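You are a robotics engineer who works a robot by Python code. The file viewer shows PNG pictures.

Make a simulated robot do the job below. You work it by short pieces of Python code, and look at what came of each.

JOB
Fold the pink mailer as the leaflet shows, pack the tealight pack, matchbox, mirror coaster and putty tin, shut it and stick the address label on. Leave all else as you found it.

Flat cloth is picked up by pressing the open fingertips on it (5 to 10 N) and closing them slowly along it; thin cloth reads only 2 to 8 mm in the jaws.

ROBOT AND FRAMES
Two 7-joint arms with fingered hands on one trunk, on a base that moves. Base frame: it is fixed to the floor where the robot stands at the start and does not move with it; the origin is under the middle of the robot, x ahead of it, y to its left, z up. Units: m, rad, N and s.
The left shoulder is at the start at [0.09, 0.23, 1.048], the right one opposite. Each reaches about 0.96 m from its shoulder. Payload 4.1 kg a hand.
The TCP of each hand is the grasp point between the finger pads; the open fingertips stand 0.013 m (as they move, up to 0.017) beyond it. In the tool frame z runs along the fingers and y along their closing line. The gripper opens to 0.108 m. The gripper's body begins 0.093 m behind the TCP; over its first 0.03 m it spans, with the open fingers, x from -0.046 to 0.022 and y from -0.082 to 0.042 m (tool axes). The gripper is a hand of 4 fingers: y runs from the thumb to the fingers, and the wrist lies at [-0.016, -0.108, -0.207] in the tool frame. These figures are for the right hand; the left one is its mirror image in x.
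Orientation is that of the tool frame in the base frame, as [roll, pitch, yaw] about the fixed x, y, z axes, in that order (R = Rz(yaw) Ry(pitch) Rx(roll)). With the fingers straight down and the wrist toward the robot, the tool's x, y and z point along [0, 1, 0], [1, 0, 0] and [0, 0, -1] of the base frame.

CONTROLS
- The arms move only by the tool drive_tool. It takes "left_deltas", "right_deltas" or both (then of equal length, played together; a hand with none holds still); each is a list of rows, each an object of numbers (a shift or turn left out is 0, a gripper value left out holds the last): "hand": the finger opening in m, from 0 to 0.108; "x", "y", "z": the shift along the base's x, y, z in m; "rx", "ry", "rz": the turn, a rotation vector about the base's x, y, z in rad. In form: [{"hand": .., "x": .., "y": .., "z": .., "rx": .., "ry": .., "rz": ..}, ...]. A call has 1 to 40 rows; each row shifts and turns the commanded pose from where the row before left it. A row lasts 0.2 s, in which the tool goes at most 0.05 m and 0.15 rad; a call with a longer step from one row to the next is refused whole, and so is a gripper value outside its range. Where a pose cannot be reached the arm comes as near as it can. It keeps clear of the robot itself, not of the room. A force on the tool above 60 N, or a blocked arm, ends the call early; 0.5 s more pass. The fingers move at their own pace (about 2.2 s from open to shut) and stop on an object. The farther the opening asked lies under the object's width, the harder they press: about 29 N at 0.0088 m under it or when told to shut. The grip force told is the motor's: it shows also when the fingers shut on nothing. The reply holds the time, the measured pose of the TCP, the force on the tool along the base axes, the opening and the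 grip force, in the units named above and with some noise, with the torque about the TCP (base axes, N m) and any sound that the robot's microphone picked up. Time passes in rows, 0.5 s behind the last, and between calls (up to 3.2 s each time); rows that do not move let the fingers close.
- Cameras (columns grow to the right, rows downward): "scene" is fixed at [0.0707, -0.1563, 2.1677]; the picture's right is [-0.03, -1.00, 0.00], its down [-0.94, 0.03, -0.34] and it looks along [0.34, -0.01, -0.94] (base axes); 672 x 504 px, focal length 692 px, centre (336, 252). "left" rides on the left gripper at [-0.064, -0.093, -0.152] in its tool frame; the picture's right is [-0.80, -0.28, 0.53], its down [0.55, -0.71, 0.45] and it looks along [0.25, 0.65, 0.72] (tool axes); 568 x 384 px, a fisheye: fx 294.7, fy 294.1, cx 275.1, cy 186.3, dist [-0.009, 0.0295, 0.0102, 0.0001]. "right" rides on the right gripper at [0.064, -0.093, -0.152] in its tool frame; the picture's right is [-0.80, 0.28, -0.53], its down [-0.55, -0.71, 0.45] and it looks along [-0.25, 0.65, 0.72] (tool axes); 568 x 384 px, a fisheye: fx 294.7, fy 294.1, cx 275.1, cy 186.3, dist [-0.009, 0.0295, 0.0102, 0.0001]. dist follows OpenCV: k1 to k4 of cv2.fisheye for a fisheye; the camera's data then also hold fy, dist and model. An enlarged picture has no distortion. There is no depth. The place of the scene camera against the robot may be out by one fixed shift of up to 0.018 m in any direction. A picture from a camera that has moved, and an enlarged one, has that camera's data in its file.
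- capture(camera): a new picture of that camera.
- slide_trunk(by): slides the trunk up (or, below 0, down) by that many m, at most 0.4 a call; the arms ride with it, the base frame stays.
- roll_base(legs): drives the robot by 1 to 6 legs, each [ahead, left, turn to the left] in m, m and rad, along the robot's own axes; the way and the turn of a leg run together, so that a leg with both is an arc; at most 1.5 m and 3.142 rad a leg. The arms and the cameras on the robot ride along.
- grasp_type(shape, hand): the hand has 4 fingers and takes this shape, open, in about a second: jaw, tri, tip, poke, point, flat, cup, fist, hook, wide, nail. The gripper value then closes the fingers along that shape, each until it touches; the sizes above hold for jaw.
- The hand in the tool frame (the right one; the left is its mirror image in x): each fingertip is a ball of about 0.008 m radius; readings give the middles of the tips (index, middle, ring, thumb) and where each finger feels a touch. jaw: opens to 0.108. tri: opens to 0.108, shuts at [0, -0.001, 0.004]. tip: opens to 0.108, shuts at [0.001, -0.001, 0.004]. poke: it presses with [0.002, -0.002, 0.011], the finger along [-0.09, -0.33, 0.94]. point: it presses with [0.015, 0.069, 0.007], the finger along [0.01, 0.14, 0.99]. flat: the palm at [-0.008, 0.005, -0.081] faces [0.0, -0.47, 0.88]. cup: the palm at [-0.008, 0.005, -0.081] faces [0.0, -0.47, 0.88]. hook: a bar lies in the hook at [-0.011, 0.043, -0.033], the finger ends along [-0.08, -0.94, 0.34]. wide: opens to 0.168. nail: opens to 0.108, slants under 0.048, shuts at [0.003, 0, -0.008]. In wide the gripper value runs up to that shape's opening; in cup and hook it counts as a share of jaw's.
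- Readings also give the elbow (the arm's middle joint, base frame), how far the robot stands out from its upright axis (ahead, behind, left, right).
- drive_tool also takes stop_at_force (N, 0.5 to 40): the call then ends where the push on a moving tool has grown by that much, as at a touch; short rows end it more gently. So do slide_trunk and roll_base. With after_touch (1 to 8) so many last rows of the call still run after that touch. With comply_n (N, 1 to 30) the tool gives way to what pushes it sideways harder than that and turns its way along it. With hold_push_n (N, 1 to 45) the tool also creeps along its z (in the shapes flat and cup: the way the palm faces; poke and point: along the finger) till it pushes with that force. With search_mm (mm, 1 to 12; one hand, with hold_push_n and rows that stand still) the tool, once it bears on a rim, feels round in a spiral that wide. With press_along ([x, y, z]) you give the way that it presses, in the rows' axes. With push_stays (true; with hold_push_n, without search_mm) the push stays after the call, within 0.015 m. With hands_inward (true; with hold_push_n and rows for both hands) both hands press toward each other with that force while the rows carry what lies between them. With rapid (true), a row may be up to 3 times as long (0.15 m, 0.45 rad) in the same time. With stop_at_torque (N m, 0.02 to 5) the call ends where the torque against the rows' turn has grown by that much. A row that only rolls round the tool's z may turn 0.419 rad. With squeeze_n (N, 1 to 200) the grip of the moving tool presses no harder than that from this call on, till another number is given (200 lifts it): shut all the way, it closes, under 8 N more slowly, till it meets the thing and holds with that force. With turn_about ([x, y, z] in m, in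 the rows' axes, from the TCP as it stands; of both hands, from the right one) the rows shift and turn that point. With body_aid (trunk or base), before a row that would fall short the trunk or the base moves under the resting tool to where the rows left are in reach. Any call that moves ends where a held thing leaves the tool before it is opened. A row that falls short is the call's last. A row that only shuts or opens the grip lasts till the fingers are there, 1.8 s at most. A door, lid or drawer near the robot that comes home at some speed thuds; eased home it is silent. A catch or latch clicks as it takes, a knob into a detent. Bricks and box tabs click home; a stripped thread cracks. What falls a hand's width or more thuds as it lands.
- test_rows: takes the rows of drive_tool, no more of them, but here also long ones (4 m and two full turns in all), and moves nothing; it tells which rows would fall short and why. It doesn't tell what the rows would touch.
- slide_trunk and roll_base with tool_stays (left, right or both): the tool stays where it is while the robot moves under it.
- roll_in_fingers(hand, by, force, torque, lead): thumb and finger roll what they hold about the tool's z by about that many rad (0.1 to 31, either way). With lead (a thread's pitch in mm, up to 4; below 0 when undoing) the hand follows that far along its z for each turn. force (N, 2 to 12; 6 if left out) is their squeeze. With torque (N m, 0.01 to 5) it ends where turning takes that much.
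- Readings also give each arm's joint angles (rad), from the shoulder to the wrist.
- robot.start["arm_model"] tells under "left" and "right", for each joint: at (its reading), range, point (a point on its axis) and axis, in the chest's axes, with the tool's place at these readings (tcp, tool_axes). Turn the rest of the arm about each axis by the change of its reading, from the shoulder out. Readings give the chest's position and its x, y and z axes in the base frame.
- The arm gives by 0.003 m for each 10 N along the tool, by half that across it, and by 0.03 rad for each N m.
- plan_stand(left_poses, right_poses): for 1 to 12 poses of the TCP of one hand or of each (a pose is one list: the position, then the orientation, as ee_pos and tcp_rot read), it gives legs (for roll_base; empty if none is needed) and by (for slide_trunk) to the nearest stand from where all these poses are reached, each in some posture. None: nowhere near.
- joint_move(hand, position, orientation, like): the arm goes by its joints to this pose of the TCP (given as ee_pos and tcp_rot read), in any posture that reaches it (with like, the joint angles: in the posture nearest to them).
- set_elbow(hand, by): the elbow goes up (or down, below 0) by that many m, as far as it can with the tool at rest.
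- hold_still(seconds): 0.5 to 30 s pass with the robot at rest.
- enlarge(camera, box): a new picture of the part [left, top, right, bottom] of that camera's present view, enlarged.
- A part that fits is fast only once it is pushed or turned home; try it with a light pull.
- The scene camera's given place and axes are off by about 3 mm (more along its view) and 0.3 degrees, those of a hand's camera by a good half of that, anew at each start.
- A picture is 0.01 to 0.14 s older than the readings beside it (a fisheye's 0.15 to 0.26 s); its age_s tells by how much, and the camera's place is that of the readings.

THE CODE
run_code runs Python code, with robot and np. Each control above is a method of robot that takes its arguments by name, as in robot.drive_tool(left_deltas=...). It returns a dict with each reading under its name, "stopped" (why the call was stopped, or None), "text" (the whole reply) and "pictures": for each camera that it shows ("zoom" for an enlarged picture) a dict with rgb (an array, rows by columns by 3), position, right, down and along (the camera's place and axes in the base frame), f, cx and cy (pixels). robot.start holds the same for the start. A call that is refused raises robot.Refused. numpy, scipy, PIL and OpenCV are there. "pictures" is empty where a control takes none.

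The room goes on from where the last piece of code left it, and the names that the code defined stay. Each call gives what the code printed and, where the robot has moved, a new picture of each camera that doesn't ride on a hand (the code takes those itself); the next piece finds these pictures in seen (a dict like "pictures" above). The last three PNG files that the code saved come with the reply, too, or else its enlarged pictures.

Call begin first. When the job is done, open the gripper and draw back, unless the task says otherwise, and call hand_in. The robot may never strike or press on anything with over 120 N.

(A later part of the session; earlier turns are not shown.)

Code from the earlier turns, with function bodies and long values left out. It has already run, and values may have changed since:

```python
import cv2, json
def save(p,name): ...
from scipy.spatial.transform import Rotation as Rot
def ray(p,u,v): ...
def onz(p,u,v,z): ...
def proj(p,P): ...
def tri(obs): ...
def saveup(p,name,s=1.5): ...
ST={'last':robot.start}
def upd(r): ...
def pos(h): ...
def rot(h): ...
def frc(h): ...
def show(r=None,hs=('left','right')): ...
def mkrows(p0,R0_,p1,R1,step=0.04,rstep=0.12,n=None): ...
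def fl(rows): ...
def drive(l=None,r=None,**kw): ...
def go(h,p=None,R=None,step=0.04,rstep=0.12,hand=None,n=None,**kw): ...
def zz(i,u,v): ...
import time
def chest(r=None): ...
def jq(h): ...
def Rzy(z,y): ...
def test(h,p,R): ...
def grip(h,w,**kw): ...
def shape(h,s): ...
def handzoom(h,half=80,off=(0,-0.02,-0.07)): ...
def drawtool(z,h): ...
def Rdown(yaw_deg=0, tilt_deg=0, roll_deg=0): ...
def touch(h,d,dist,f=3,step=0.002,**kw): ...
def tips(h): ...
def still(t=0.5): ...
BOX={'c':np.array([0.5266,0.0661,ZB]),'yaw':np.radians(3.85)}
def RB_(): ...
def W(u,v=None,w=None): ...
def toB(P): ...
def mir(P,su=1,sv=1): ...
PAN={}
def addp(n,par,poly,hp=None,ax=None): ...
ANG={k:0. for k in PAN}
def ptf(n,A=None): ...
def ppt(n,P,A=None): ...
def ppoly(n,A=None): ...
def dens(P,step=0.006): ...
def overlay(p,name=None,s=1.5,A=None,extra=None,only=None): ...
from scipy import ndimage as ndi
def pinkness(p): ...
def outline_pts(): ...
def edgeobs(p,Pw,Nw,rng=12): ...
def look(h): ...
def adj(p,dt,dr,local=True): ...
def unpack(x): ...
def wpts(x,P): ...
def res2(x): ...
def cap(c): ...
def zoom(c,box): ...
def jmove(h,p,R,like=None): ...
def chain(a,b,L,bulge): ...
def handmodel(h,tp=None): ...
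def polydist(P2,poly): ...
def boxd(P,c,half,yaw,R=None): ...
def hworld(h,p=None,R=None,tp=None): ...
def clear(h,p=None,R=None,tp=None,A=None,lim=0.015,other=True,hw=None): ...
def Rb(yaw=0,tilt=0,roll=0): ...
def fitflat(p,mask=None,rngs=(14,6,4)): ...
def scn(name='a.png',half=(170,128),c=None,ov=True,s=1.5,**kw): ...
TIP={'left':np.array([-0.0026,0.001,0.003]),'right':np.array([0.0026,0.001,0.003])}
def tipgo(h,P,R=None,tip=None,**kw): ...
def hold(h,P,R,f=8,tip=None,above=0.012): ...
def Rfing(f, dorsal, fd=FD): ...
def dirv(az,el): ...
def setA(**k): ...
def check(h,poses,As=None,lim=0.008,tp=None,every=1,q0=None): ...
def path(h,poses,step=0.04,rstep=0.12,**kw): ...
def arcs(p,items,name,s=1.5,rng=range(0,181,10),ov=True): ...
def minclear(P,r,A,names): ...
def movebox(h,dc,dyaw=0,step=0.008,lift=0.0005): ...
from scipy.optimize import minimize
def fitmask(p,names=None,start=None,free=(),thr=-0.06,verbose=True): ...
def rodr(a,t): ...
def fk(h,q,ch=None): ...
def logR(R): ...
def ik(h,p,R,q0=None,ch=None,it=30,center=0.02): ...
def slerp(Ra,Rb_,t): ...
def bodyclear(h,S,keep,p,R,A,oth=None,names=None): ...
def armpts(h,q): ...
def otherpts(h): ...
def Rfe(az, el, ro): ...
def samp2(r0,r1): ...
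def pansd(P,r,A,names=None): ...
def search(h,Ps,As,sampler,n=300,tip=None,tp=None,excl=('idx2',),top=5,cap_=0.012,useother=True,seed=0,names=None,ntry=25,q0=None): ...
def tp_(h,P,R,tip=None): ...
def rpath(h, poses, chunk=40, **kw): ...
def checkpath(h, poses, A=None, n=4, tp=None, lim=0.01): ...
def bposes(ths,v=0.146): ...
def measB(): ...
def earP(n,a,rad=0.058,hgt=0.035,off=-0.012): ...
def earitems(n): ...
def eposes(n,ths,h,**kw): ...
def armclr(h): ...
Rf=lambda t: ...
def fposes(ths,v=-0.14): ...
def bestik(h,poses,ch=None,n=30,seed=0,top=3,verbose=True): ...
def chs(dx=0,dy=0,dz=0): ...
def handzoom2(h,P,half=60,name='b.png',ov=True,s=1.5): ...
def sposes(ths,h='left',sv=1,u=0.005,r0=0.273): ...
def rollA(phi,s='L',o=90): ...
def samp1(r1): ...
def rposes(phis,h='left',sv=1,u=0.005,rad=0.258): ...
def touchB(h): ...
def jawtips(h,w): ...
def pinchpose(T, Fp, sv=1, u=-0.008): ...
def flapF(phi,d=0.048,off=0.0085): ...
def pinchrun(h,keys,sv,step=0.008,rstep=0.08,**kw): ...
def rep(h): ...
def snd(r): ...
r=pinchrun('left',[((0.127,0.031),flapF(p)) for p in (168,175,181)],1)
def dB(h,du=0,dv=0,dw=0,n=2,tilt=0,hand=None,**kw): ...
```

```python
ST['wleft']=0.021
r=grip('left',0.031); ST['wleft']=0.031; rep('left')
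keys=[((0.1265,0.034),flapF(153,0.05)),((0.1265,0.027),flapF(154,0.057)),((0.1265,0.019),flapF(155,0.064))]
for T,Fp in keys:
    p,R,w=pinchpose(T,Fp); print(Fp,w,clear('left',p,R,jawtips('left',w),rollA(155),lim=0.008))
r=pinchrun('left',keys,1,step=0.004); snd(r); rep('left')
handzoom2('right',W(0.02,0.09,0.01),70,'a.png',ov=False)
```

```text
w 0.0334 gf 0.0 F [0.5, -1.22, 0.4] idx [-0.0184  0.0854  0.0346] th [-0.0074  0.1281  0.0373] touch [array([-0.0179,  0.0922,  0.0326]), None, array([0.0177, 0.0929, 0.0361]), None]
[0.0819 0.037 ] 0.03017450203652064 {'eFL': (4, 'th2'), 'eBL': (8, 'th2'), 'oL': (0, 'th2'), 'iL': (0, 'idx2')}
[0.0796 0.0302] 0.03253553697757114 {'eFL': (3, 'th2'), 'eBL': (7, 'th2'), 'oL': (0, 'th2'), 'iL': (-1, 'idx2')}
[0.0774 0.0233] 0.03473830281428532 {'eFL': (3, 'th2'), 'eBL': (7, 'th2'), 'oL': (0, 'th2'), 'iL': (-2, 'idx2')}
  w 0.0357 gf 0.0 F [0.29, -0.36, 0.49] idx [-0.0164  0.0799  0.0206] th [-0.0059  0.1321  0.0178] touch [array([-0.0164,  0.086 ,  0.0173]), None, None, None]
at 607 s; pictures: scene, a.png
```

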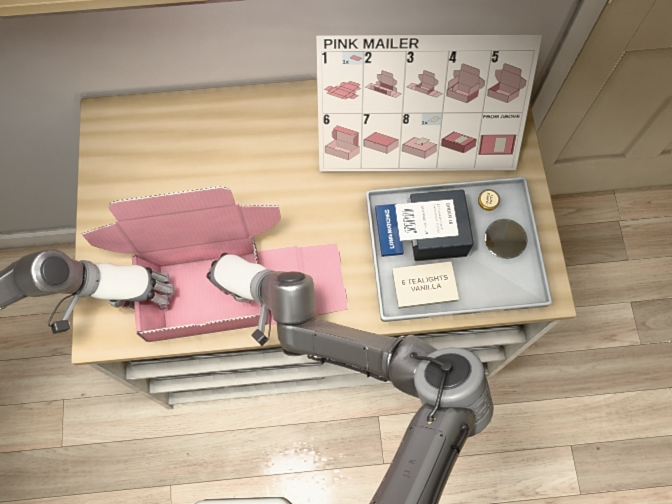

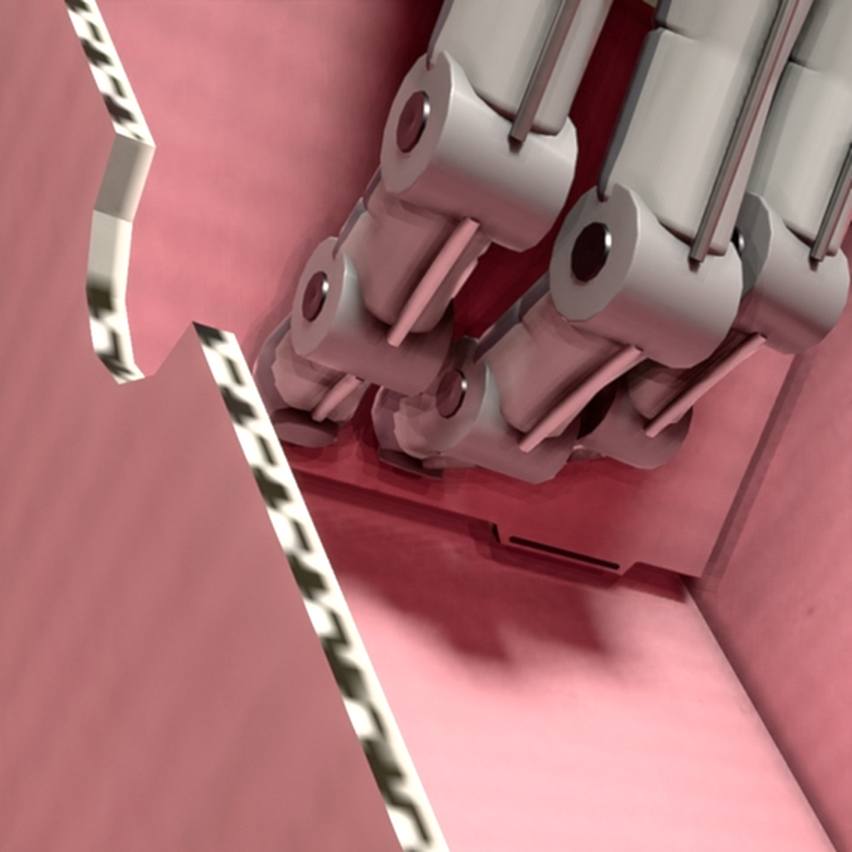

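```python
dB('left',0,-0.002,-0.004); rep('left')
r=drive(l=[{'hand':0.0}]+[{'z':0}]*8,comply_n=2); snd(r); rep('left')
handzoom2('right',W(0.02,0.09,0.01),70,'a.png',ov=False)
z=scn(name='c.png',c=W(0,0.10,0.05),half=(60,45))
```

```text
w 0.0345 gf 0.0 F [0.0, -0.84, 0.4] idx [-0.0181  0.0783  0.0182] th [-0.007   0.1296  0.0151] touch [array([-0.0185,  0.085 ,  0.0153]), None, None, None]
  w 0.0116 gf 29.4 F [1.37, 3.37, -0.06] idx [-0.0159  0.1006  0.0168] th [-0.0085  0.1199  0.0173] touch [array([-0.0163,  0.1056,  0.0168]), array([0.0013, 0.1054, 0.015 ]), array([0.0197, 0.1057, 0.0197]), array([-0.0083,  0.1147,  0.0175])]
at 612 s; pictures: scene, a.png, c.png
```

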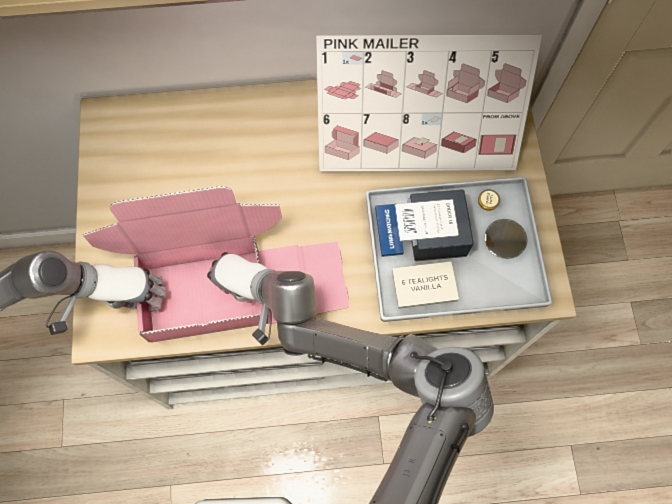

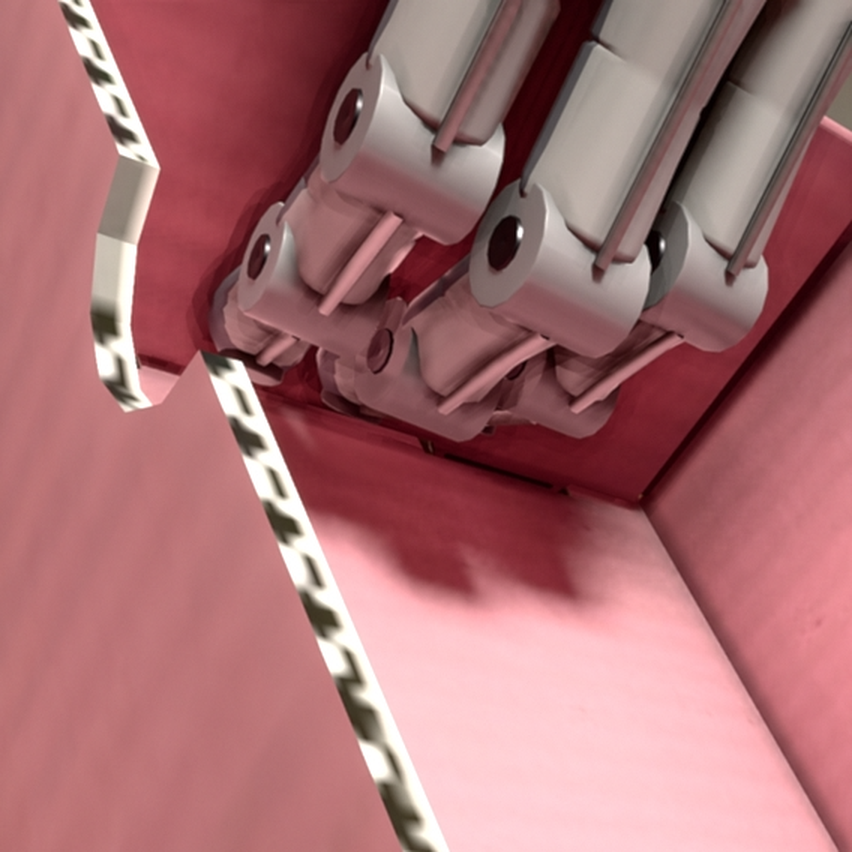

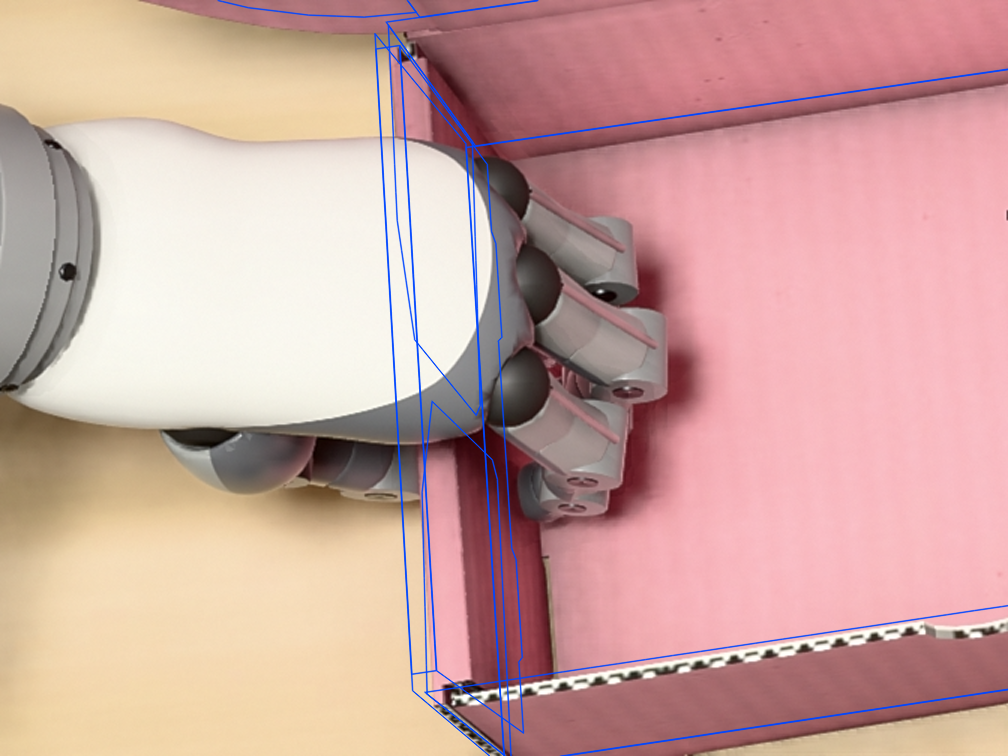

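```python
print([l for l in r['text'].split('\n')][-6:], [k for k in r.keys()])
r=grip('left',0.04); snd(r); rep('left')
r=go('left',pos('left')+[0,0,0.12],step=0.02); r=go('left',W(-0.03,0.25,0.17)); still(1)
handzoom2('right',W(0.0,0.11,0.02),100,'a.png',ov=False)
z=scn(name='c.png',c=W(0,0.10,0.05),half=(60,45))
```

```text
["left joints allow a turn about the tool's z of: [6.283, -0.873]", 'trunk travel left (down, up): [-0.774, 0.166]', 'robot x, y, heading: [-0.1823, 0.1029, 0.003]', 'stands out: [0.713, 0.289, 0.52, 0.509]', 'chest position: [-0.1764, 0.0998, 1.2672]', 'chest axes: [[1.0, 0.0026, -0.0032], [-0.0026, 1.0, -0.0005], [0.0032, 0.0005, 1.0]]'] ['stopped', 'text', 'time_s', 'left_ee_pos', 'left_tcp_rot', 'left_contact_force', 'left_mean force', 'left_wrist_torque', 'left_grip_width', 'left_finger_force', 'left_shape', 'left_fingertips', 'left_touch', 'left_joint angles', 'left_elbow', 'right_ee_pos', 'right_tcp_rot', 'right_contact_force', 'right_mean force', 'right_still pressing with', 'right_wrist_torque', 'right_grip_width', 'right_finger_force', 'right_shape', 'right_fingertips', 'right_touch', 'right_joint angles', 'right_elbow', "left joints allow a turn about the tool's z of", 'trunk travel left (down, up)', 'robot x, y, heading', 'stands out', 'chest position', 'chest axes', 'pictures']
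  > heard: click, click
  w 0.0391 gf 0.2 F [0.21, 0.47, 0.41] idx [-0.0175  0.0832  0.0173] th [-0.0061  0.1382  0.0161] touch []
at 618 s; pictures: scene, a.png, c.png
```

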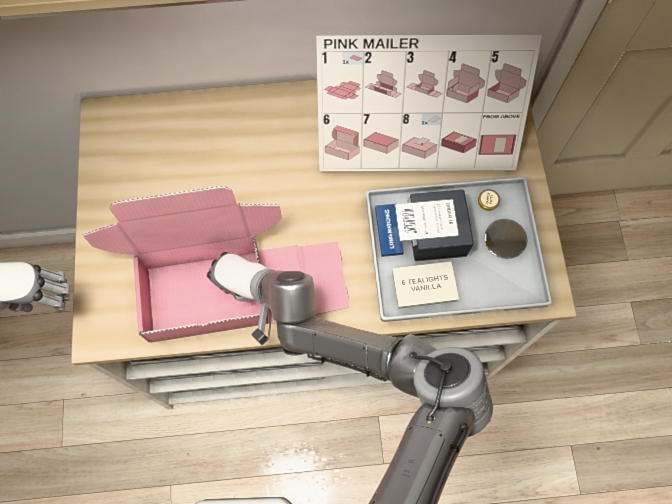

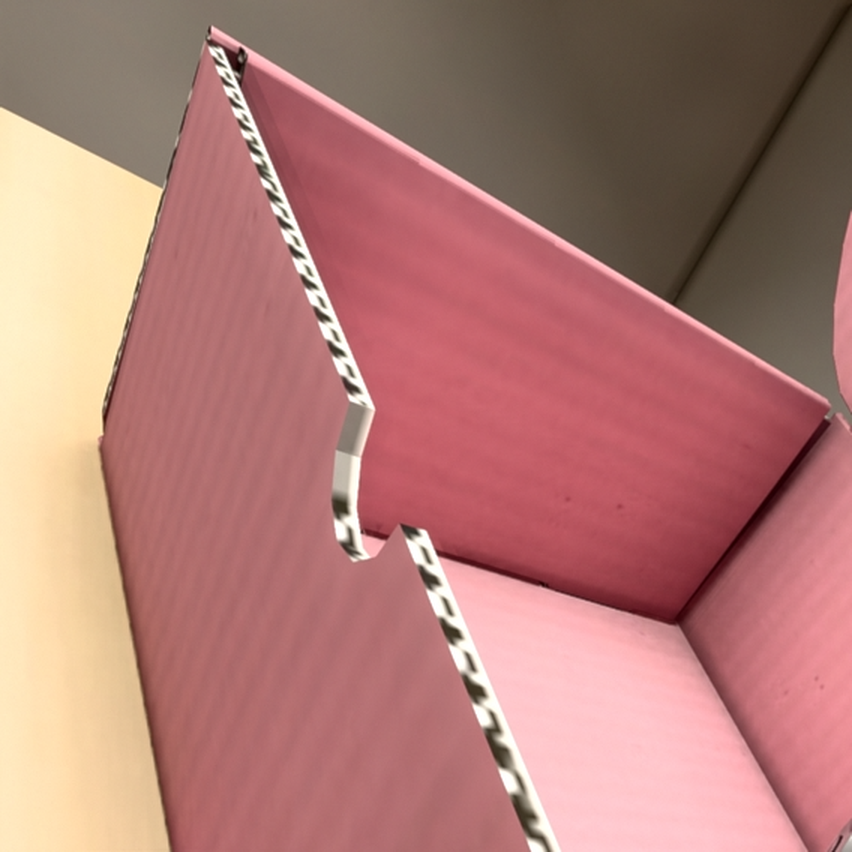

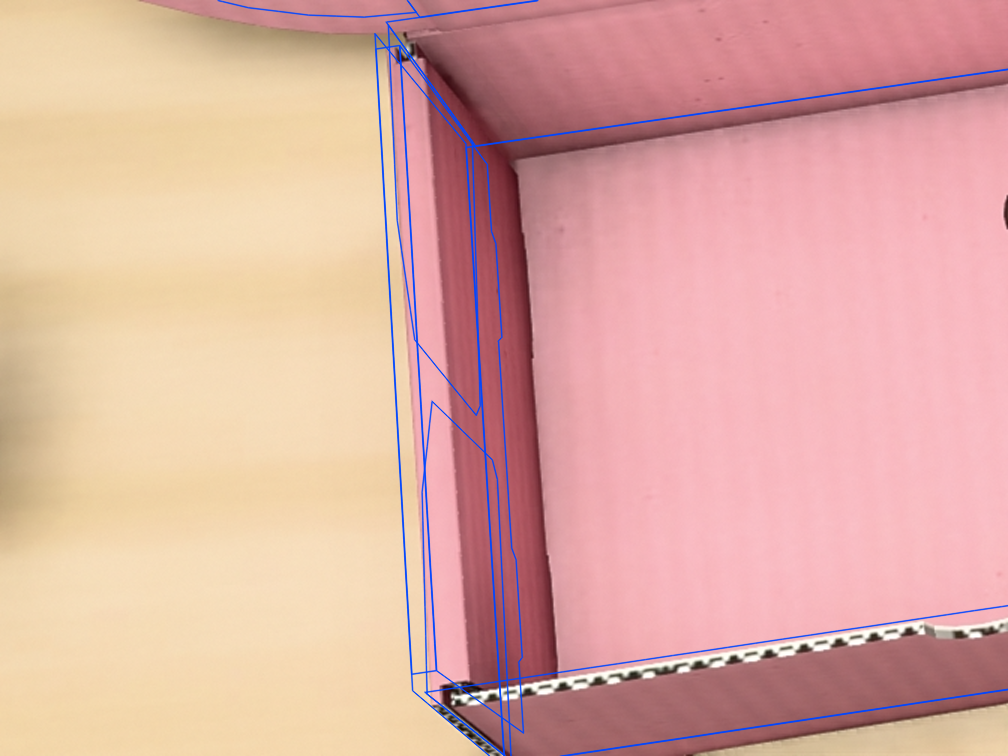

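```python
_upd_old=upd
def upd(r):
    ST['last']=r
    if r.get('heard') or 'heard' in r['text']: print('  >>',[l for l in r['text'].split('\n') if 'heard' in l],'t',r['time_s'])
    return r
ANG.update(oL=90,sL=92,iL=86)
r=go('right',pos('right')+[0,0,0.12],step=0.02); r=go('right',W(-0.16,-0.36,0.17),Rb(45,25))
def classes(p):
    a=np.asarray(p['rgb']).astype(float); s=a.sum(2)+20; rg=(a[...,0]-a[...,1])/s; gb=(a[...,1]-a[...,2])/s
    pk=(rg>0.055)&(gb<0.018); bg=(gb>0.035)&(rg>0.005)&(rg<0.09)
    return pk,bg
def render(p,A=None,names=None):
    H,Wd=p['rgb'].shape[:2]; im=np.zeros((H,Wd),np.uint8)
    for n in (names or PAN):
        P=PAN[n]['poly']
        for off in (0,-0.002):
            Q=ppt(n,(dens(P,0.02) if 'dist' in p else P)+[0,0,off],A); cv2.fillPoly(im,[np.round(proj(p,Q)*16).astype(np.int32)],255,cv2.LINE_8,4)
    return im>0
def fitsil(ps,free=('B',),pose=True,step=1.0,verbose=True):
    ps=ps if isinstance(ps,list) else [ps]; cl=[]
    for p in ps:
        pk,bg=classes(p); cl.append(ndi.gaussian_filter(bg.astype(float)-pk.astype(float),0.8))
    x0=np.r_[BOX['c'][:2]*100,BOX['yaw']*15,[ANG[k]/4 for k in free]]
    def setx(x):
        if pose: BOX['c'][:2]=x[:2]/100; BOX['yaw']=x[2]/15
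        for k,v in zip(free,x[3:]): ANG[k]=v*4
    def f(x):
        setx(x); return sum(c[render(p)].sum() for p,c in zip(ps,cl))
    for st in (step,0.3*step):
        s=minimize(f,x0,method='Nelder-Mead',options=dict(initial_simplex=np.vstack([x0,x0+np.eye(len(x0))*st]),xatol=0.01,fatol=1,maxfev=500)); x0=s.x
    setx(x0)
    if verbose: print('sil',BOX['c'][:2],round(BOX['yaw'],4),{k:round(ANG[k],1) for k in free})
def refit(free=('B',),step=1.0,name='a.png',**kw):
    z=scn(name=None,c=W(0.01,0,0.05),**kw); fitsil(z,free,step=step); overlay(z,name) if name else None; return z
t0=time.time(); z=refit(); print(time.time()-t0)
```

```text
sil [0.4687 0.0987] 0.1334 {'B': np.float64(88.3)}
2.541379451751709
at 623 s; pictures: scene, a.png
```

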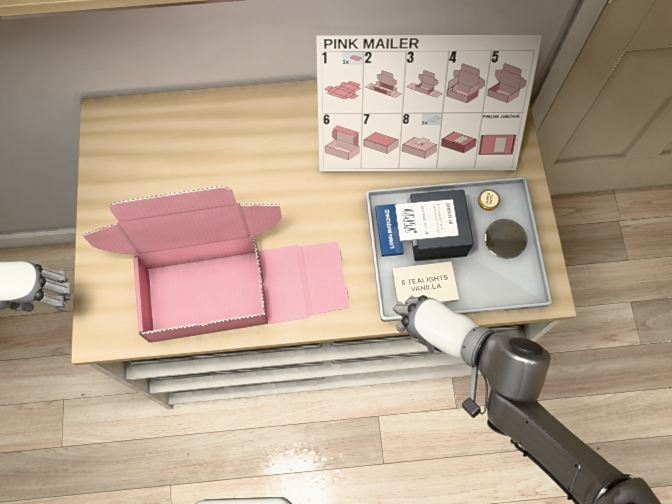

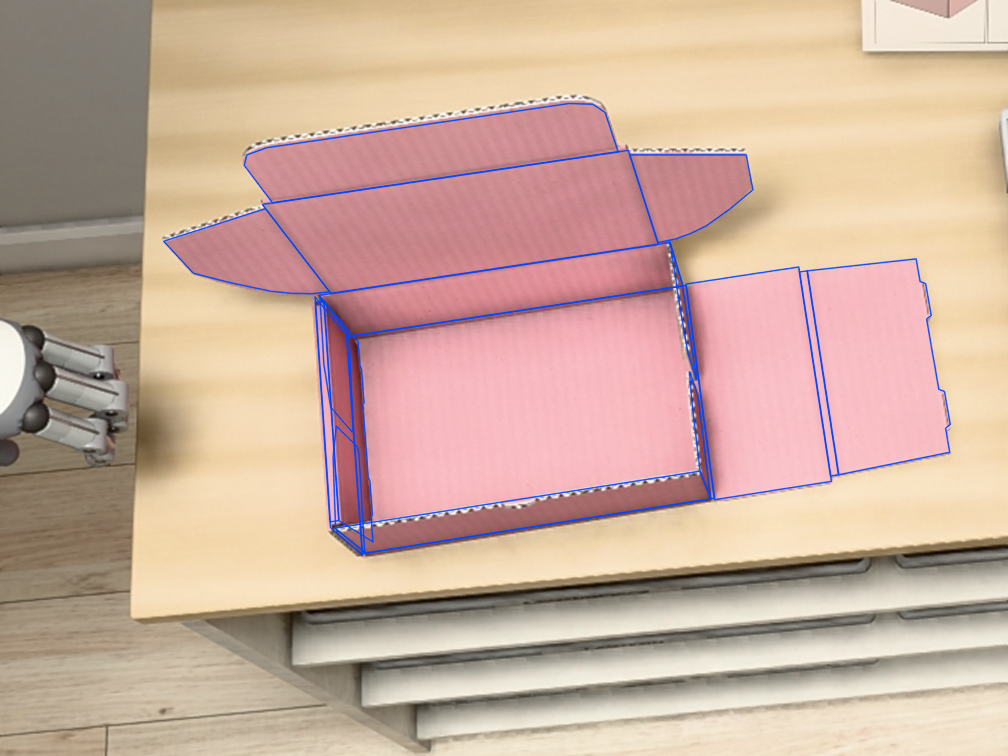

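```python
ANG['B']=87.5
Pg=W(-0.012,0.1145,0.05); Rg=Rb(-90,0)
ps=[(Pg+[0,0,0.07],Rg),(Pg,Rg)]
if checkpath('left',ps):
    r=path('left',ps[:1]); r=go('left',Pg,Rg,step=0.02); r=grip('left',0.0,squeeze_n=15); rep('left')
    Rz=Rot.from_euler('z',-0.62).as_matrix(); print(ik('left',BOX['c']+[0.022,0.02,0]+Rz@(pos('left')-BOX['c']),Rz@rot('left')))
    r=movebox('left',[0.022,0.02],-0.62); snd(r); rep('left'); z=refit(step=1.5)
```

```text
path left {} margin 0.93 arm 0.065  
  w 0.004 gf 14.9 F [-0.41, 0.08, 0.19] idx [-0.0204  0.1072  0.0451] th [-0.0118  0.1277  0.0455] touch [array([-0.0209,  0.1128,  0.045 ]), array([-0.0009,  0.113 ,  0.0443]), array([0.0153, 0.1134, 0.0491]), array([-0.0121,  0.1222,  0.0455])]
(array([ 1.2456,  0.2846, -1.7579,  0.0822, -0.5411,  1.5611,  0.9733]), np.float64(0.0007059950264376673), np.float64(0.0018501373229779764))
  w 0.0035 gf 14.9 F [0.17, 0.5, 1.47] idx [-0.0161  0.1109  0.0454] th [-0.0076  0.1315  0.0457] touch [array([-0.0162,  0.1161,  0.0456]), array([0.0027, 0.1167, 0.0448]), array([0.02  , 0.1173, 0.0482]), array([-0.0069,  0.1265,  0.0457])]
sil [0.4974 0.1207] -0.4662 {'B': np.float64(88.4)}
at 634 s; pictures: scene, a.png
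```

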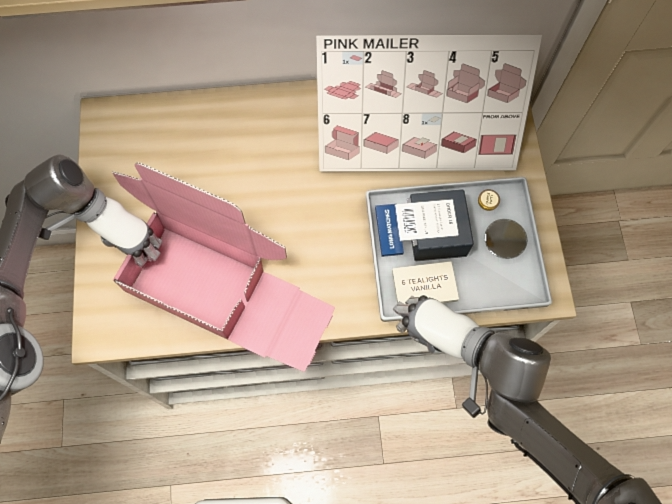

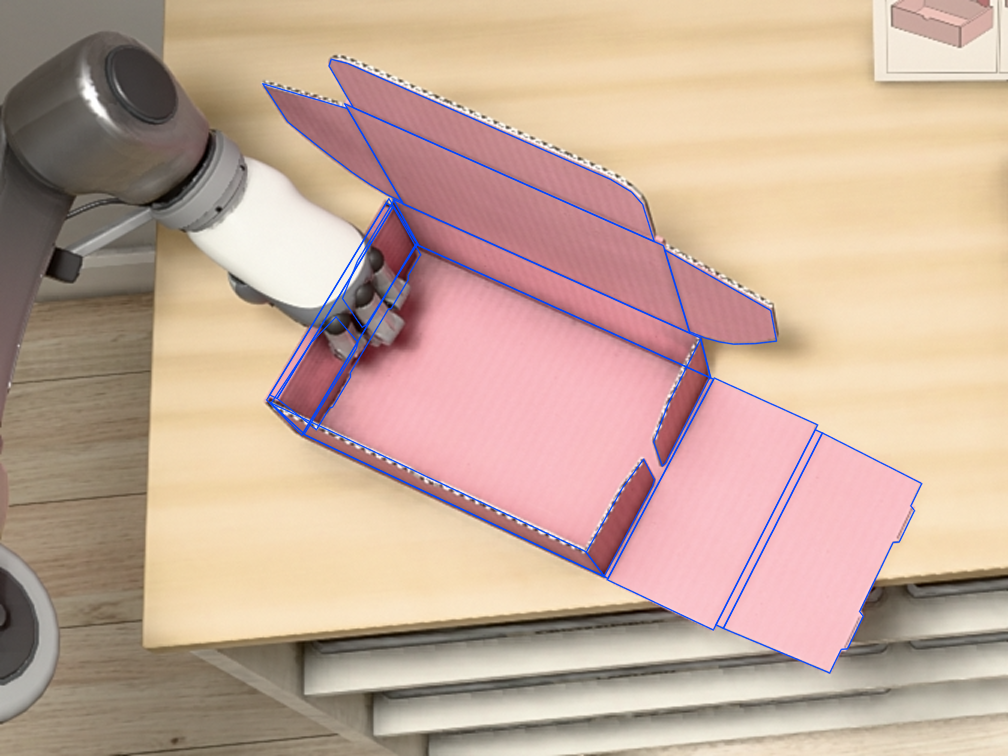

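```python
r=grip('left',0.04,squeeze_n=200); r=go('left',pos('left')+[0,0,0.09],step=0.02); r=shape('left','poke')
z=refit(step=0.5,name=None); ANG['B']-=0.7
Rh=Rb(-50,16); Pt=W(0.008,0.04,0.0065)
ps=[tp_('left',Pt+[0,0,0.12],Rh)]
ok=checkpath('left',ps+[tp_('left',Pt+[0,0,0.006],Rh)],lim=0.02)
if ok:
    r=path('left',ps); print(jq('left'),armclr('left')); r=hold('left',Pt,Rh,f=16,tip=TIP['left'])
    ths=np.linspace(0,88,6); As=[setA(oR=t) for t in ths]; Ps=[ppt('iR',[np.interp(t,[4,30],[-0.04,0.005]),-np.interp(t,[0,20],[0.264,0.258]),-0.012],A) for t,A in zip(ths,As)]
    out=search('right',Ps,As,samp2([(60,110),(0,20),(60,190)],[(80,100),(-25,-5),(70,110)]),n=400,ntry=40,top=5,cap_=0.008,excl=('idx2',))
```

```text
sil [0.498  0.1206] -0.4653 {'B': np.float64(88.6)}
path left {'sL': (6, 'th0', 1), 'iL': (5, 'th0', 1), 'eFL': (10, 'th0', 1), 'oL': (13, 'th0', 1), 'table': (6, 'idx2', 1), 'base': (4, 'idx2', 1)} margin 0.67 arm 0.073  
[ 1.363  0.798 -1.822  1.278 -0.126  0.511  1.471] ('box', 0.142)
t 648.0 stopped: None
  left p [0.5251, 0.1556, 0.8331] rpy [2.856, 0.005, 0.232] F [-2.5, 1.3, 16.3] w 0.0 gf 0.0
  > left_touch: [[-0.0052, 0.0029, 0.0113], -, -, -]
clear 0.006 margin 0.39 arm 0.146 True [ 76.  19. 186.  92. -13. 109.] [ 0.31  1.09 -1.16  1.72 -0.82  0.1  -1.42]
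clear 0.005 margin 0.35 arm 0.126 True [ 97.  19. 174.  91. -23.  89.] [ 0.4   1.13 -1.15  1.96  1.38 -0.22  2.44]
clear 0.005 margin 0.42 arm 0.142 True [ 82.  18. 185.  88.  -9.  91.] [ 0.36  1.1  -1.18  1.69 -0.8   0.21 -1.48]
clear 0.005 margin 0.35 arm 0.144 True [ 79.  18. 186.  91. -20.  94.] [ 0.35  1.1  -1.19  1.71 -0.81  0.16 -1.43]
clear 0.005 margin 0.39 arm 0.142 True [ 75.  19. 175.  97. -12.  84.] [-0.2   0.3  -0.17  2.06  0.76 -1.02  2.43]
at 648 s; pictures: scene, 622_zoom.png
```

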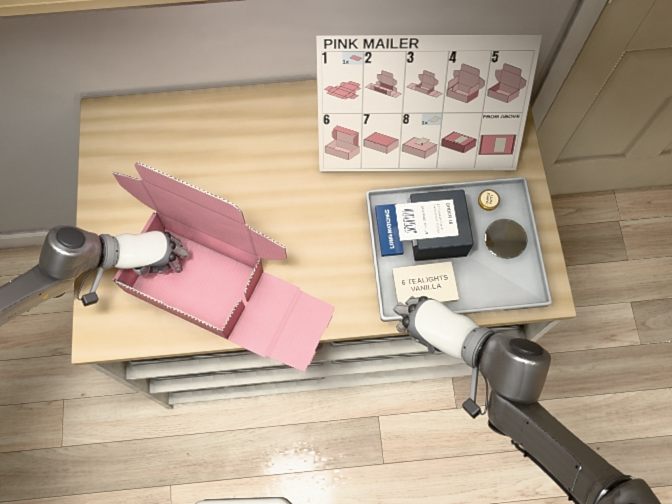

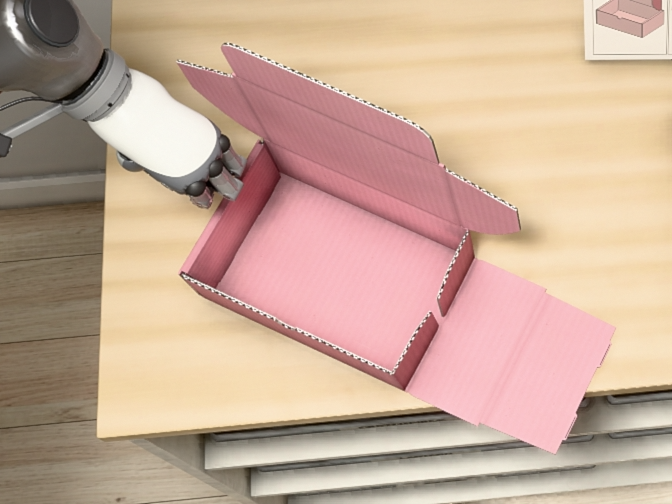

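```python
Ra,Rb2=Rfe(72,10,115),Rfe(88,-15,85)
def sposes(ths,h='right'):
    return [tp_(h,ppt('iR',[np.interp(t,[12,40],[-0.045,0.005]),-np.interp(t,[4,24],[0.267,0.258]),-0.012],setA(oR=t)),slerp(Ra,Rb2,np.clip(t/88,0,1.1))) for t in ths]
ths=np.arange(0,97,12); q0=ik('right',*sposes([0])[0],it=60)[0]; print(q0)
check('right',sposes(ths),[setA(oR=t) for t in ths],q0=q0)
app=[tp_('right',W(-0.07,-0.33,0.11),Ra),tp_('right',W(-0.06,-0.31,-0.018),Ra),tp_('right',W(-0.045,-0.267,-0.018),Ra)]
ok=checkpath('right',app,lim=0.02)
r=robot.test_rows(right_deltas=fl(mkrows(pos('right'),rot('right'),*app[0])+mkrows(*app[0],*app[1]))); print(r['text'].split('\n')[0])
```

```text
[ 0.0577  0.715  -0.9198  2.0282  2.2613  1.0944  0.3867]
0  mg0.49@4 {'iR': (1, 'idx2')}
1  mg0.41@4 {'iR': (1, 'idx2')}
2  mg0.38@4 {'iR': (-3, 'th1')}
3  mg0.37@4 {'iR': (1, 'idx2')}
4  mg0.35@4 {'iR': (1, 'idx2')}
5  mg0.33@4 {'iR': (1, 'idx2')}
6  mg0.34@4 {'iR': (1, 'idx2')}
7  mg0.33@5 {'iR': (1, 'idx2')}
8  mg0.32@5 {'iR': (1, 'idx2')}
path right {'iR': (7, 'idx2', 2)} margin 0.06 arm 0.161  
every row is in reach
at 648 s; pictures: scene
```

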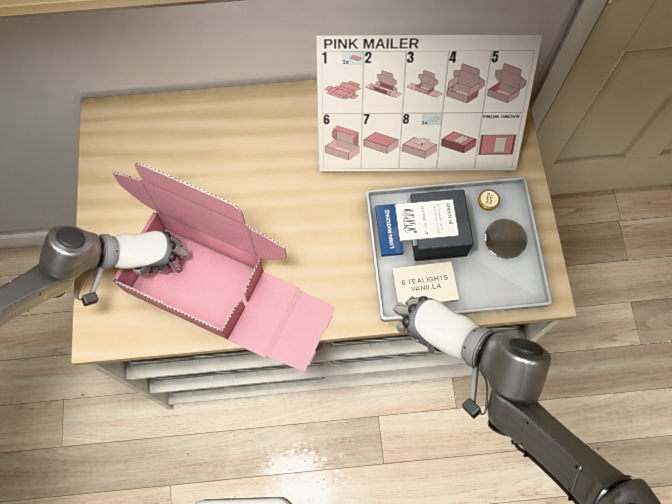

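```python
def sposes(ths,h='right'):
    return [tp_(h,ppt('iR',[np.interp(t,[12,40],[-0.045,0.005]),-np.interp(t,[30,55],[0.267,0.258]),-0.012],setA(oR=t)),slerp(Ra,Rb2,np.clip(t/88,0,1.1))) for t in ths]
r=path('right',app[:1]); snd(r); print(armclr('right'),jq('right'))
r=path('right',app[1:2]); snd(r); print(toB(tips('right'))[0],armclr('right'),jq('right')); assert 'out of reach' not in r['text']
r=path('right',app[2:],step=0.012); print(toB(tips('right'))[0],r['right_contact_force'])
for a,b in [(0,28),(32,56)]:
    r=path('right',sposes(np.arange(a,b+1,4))); snd(r); r=still(); print(b,toB(tips('right'))[0],r['right_mean force'],r['left_mean force'],jq('right'))
ANG.update(oR=52,sR=4,iR=4)
z=scn(c=W(0,-0.08,0.05),half=(120,90)); overlay(cap('left'),'c.png')
```

```text
('box', 0.253) [ 0.175  1.068 -1.056  2.468  2.426  1.389  0.403]
[-0.061  -0.3102 -0.0177] ('box', 0.198) [ 0.147  0.867 -1.148  2.08   2.227  1.25   0.576]
[-0.0476 -0.2657 -0.0158] [-0.3, -0.2, -0.3]
28 [-0.0159 -0.2565  0.0605] [-0.37, -0.46, -0.68] [2.42, -3.82, 16.24] [ 0.33   0.913 -1.108  2.175  2.396  1.262  0.26 ]
56 [ 0.0044 -0.2038  0.1107] [-0.24, -1.1, -0.58] [-2.76, 0.14, 15.94] [ 0.496  0.913 -1.131  2.185  2.477  1.271  0.016]
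at 662 s; pictures: scene, a.png, c.png
```

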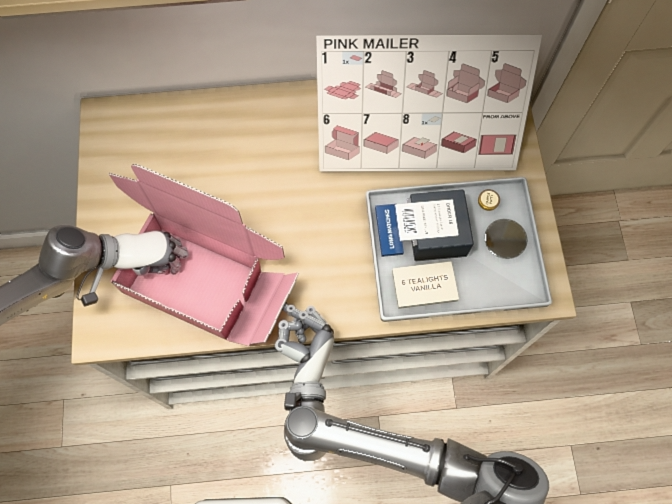

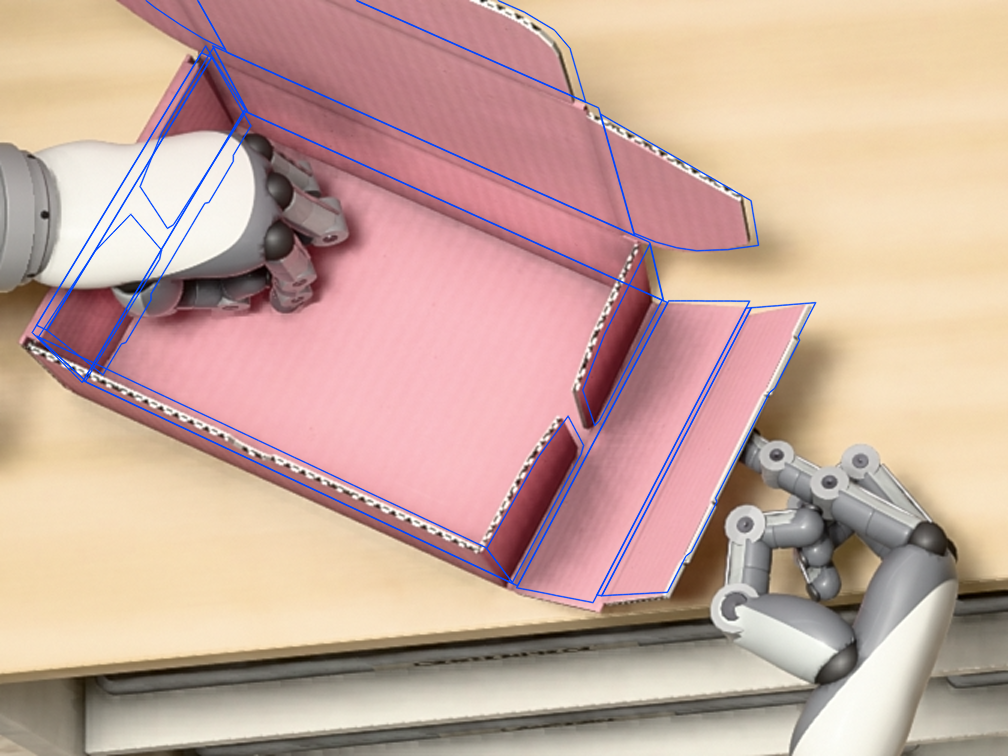

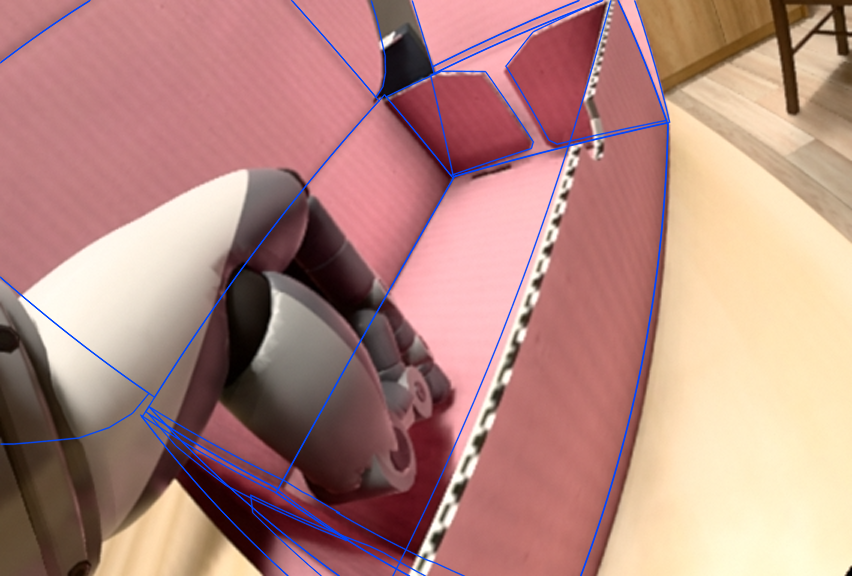

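```python
z=refit(free=('B','oR'),step=0.5,name=None); ANG['B']-=0.7
r=path('right',sposes(np.arange(60,95,4))); snd(r); r=still(); print(toB(tips('right'))[0],r['right_mean force'],r['left_mean force'])
ANG.update(oR=90,sR=8,iR=8); overlay(cap('left'),'b.png')
Ra,Rb2=rot('right'),Rfe(85,-70,85)
ph=np.arange(20,123,17); check('right',rposes(ph,'right',-1,rad=0.26),[rollA(p,'R') for p in ph])
z=scn(c=W(0,-0.08,0.05),half=(100,75))
```

```text
sil [0.4961 0.1243] -0.4534 {'B': np.float64(88.7), 'oR': np.float64(52.3)}
[ 0.0047 -0.1165  0.1403] [-0.22, -0.56, -0.09] [-2.51, -0.11, 15.71]
0  mg0.25@5 {'iR': (1, 'idx2')}
1  mg0.10@5 {'iR': (1, 'idx2')}
2  mg0.03@5 {'iR': (1, 'idx2')}
3  mg0.03@5 {'iR': (1, 'idx2')}
4  mg0.08@5 {'iR': (1, 'idx2')}
5  mg0.16@5 {'iR': (1, 'idx2')}
6  mg0.26@5 {'iR': (1, 'idx2')}
at 665 s; pictures: scene, b.png, a.png
```

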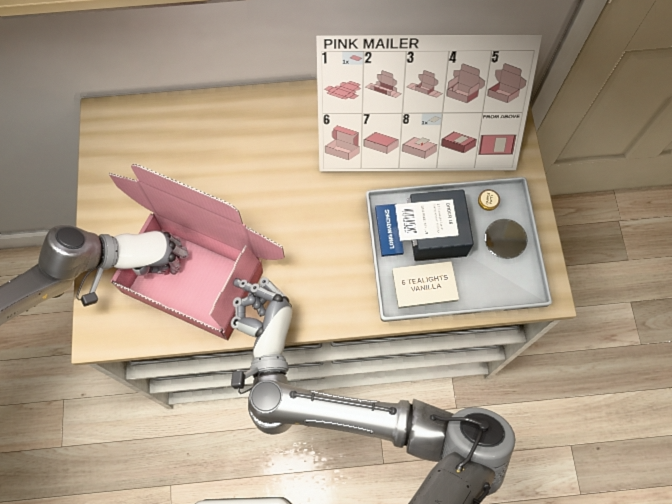

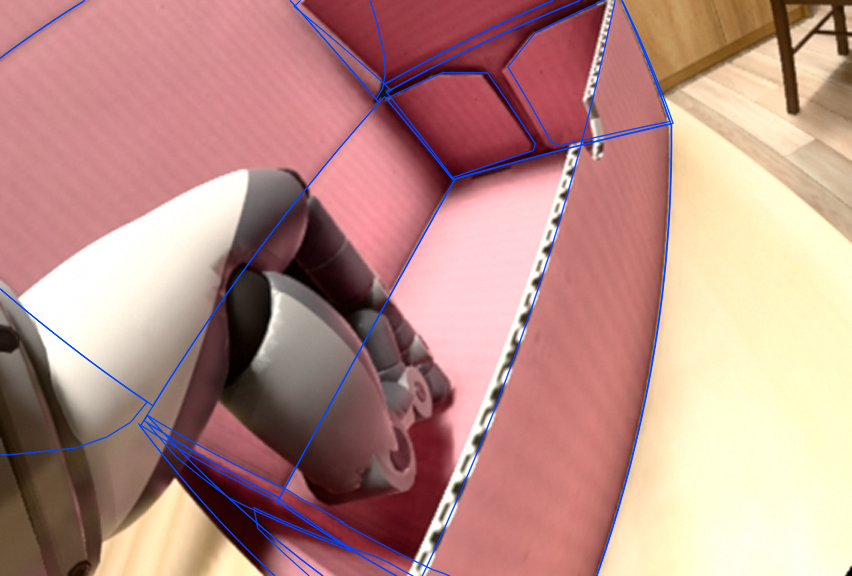

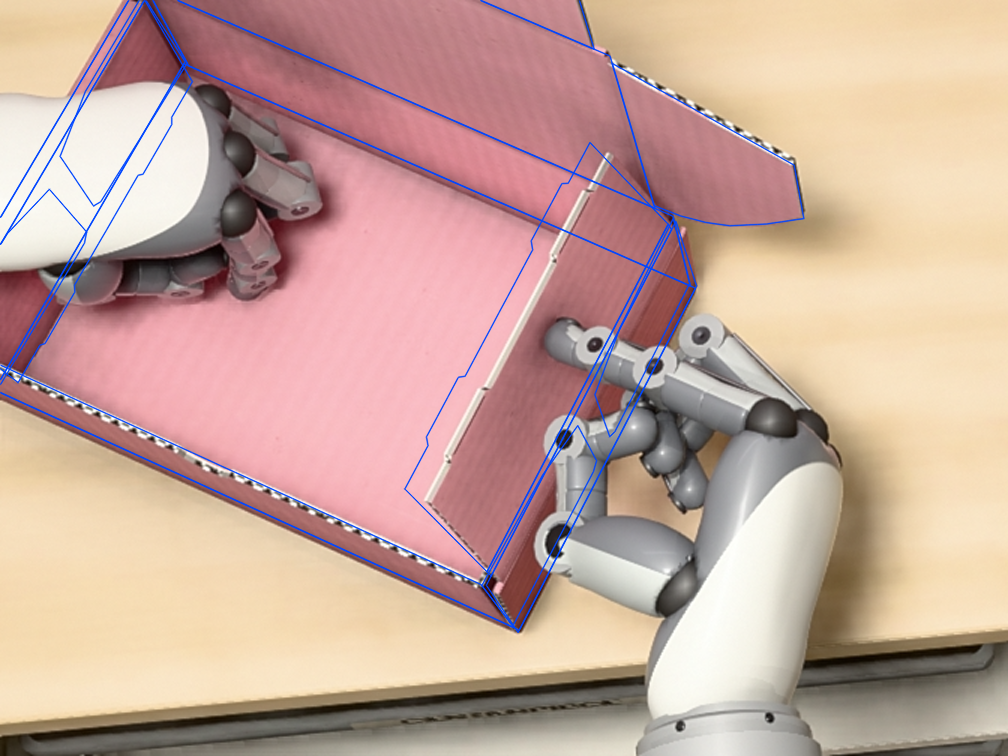

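```python
H_='right'
phis=np.linspace(14,122,7); As=[rollA(p,'R') for p in phis]; Ps=[ppt('iR',[0.005,-0.26,-0.012],A) for A in As]
out=search('right',Ps,As,samp1([(50,130),(-80,-50),(30,150)]),n=300,ntry=60,top=5,cap_=0.008)
Rf=out[0][6]
def rposes2(phis): return [tp_('right',ppt('iR',[0.005,-0.26,-0.012],rollA(p,'R')),Rf(np.clip((p-14)/108,0,1))) for p in phis]
if out[0][4] and out[0][1]>0.005 and out[0][2]>0.1:
    for a,b in [(20,50),(56,86),(92,122)]:
        r=path('right',rposes2(np.arange(a,b+1,6))); snd(r); r=still(); print(b,toB(tips('right'))[0],r['right_mean force'],r['left_mean force'],jq('right'))
        if np.linalg.norm(r['right_mean force'])>5: break
    ANG.update(rollA(b,'R')); handzoom2('left',W(-0.03,-0.1,0.07),110,'b.png')
    z=scn(c=W(0,-0.08,0.05),half=(100,75))
```

```text
clear 0.008 margin 0.14 arm 0.091 True [ 54. -72.  84.] [ 0.53  0.75 -0.98  2.11  2.55  1.15 -0.43]
clear 0.008 margin 0.13 arm 0.098 True [ 55. -73.  82.] [ 0.53  0.75 -0.98  2.11  2.55  1.15 -0.43]
clear 0.008 margin 0.13 arm 0.082 True [ 61. -71.  98.] [ 0.53  0.75 -0.98  2.11  2.55  1.15 -0.43]
clear 0.008 margin 0.10 arm 0.116 True [ 62. -74.  82.] [ 0.53  0.75 -0.98  2.11  2.55  1.15 -0.43]
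clear 0.008 margin 0.10 arm 0.085 True [ 67. -77.  99.] [ 0.53  0.75 -0.98  2.11  2.55  1.15 -0.43]
50 [ 0.0033 -0.0776  0.1259] [-0.57, -1.39, 2.17] [-2.36, 0.46, 16.04] [ 0.792  0.606 -1.103  2.044  2.85   1.593 -0.672]
86 [ 0.0003 -0.0538  0.0965] [0.02, -0.42, 1.54] [-3.22, -0.06, 16.36] [ 0.74   0.339 -0.906  1.84   2.827  1.824 -1.091]
122 [-0.0011 -0.0515  0.0599] [-0.45, 1.33, 1.2] [-2.14, -1.07, 15.73] [ 0.737  0.11  -0.794  1.567  2.649  2.002 -1.374]
at 671 s; pictures: scene, b.png, a.png
```

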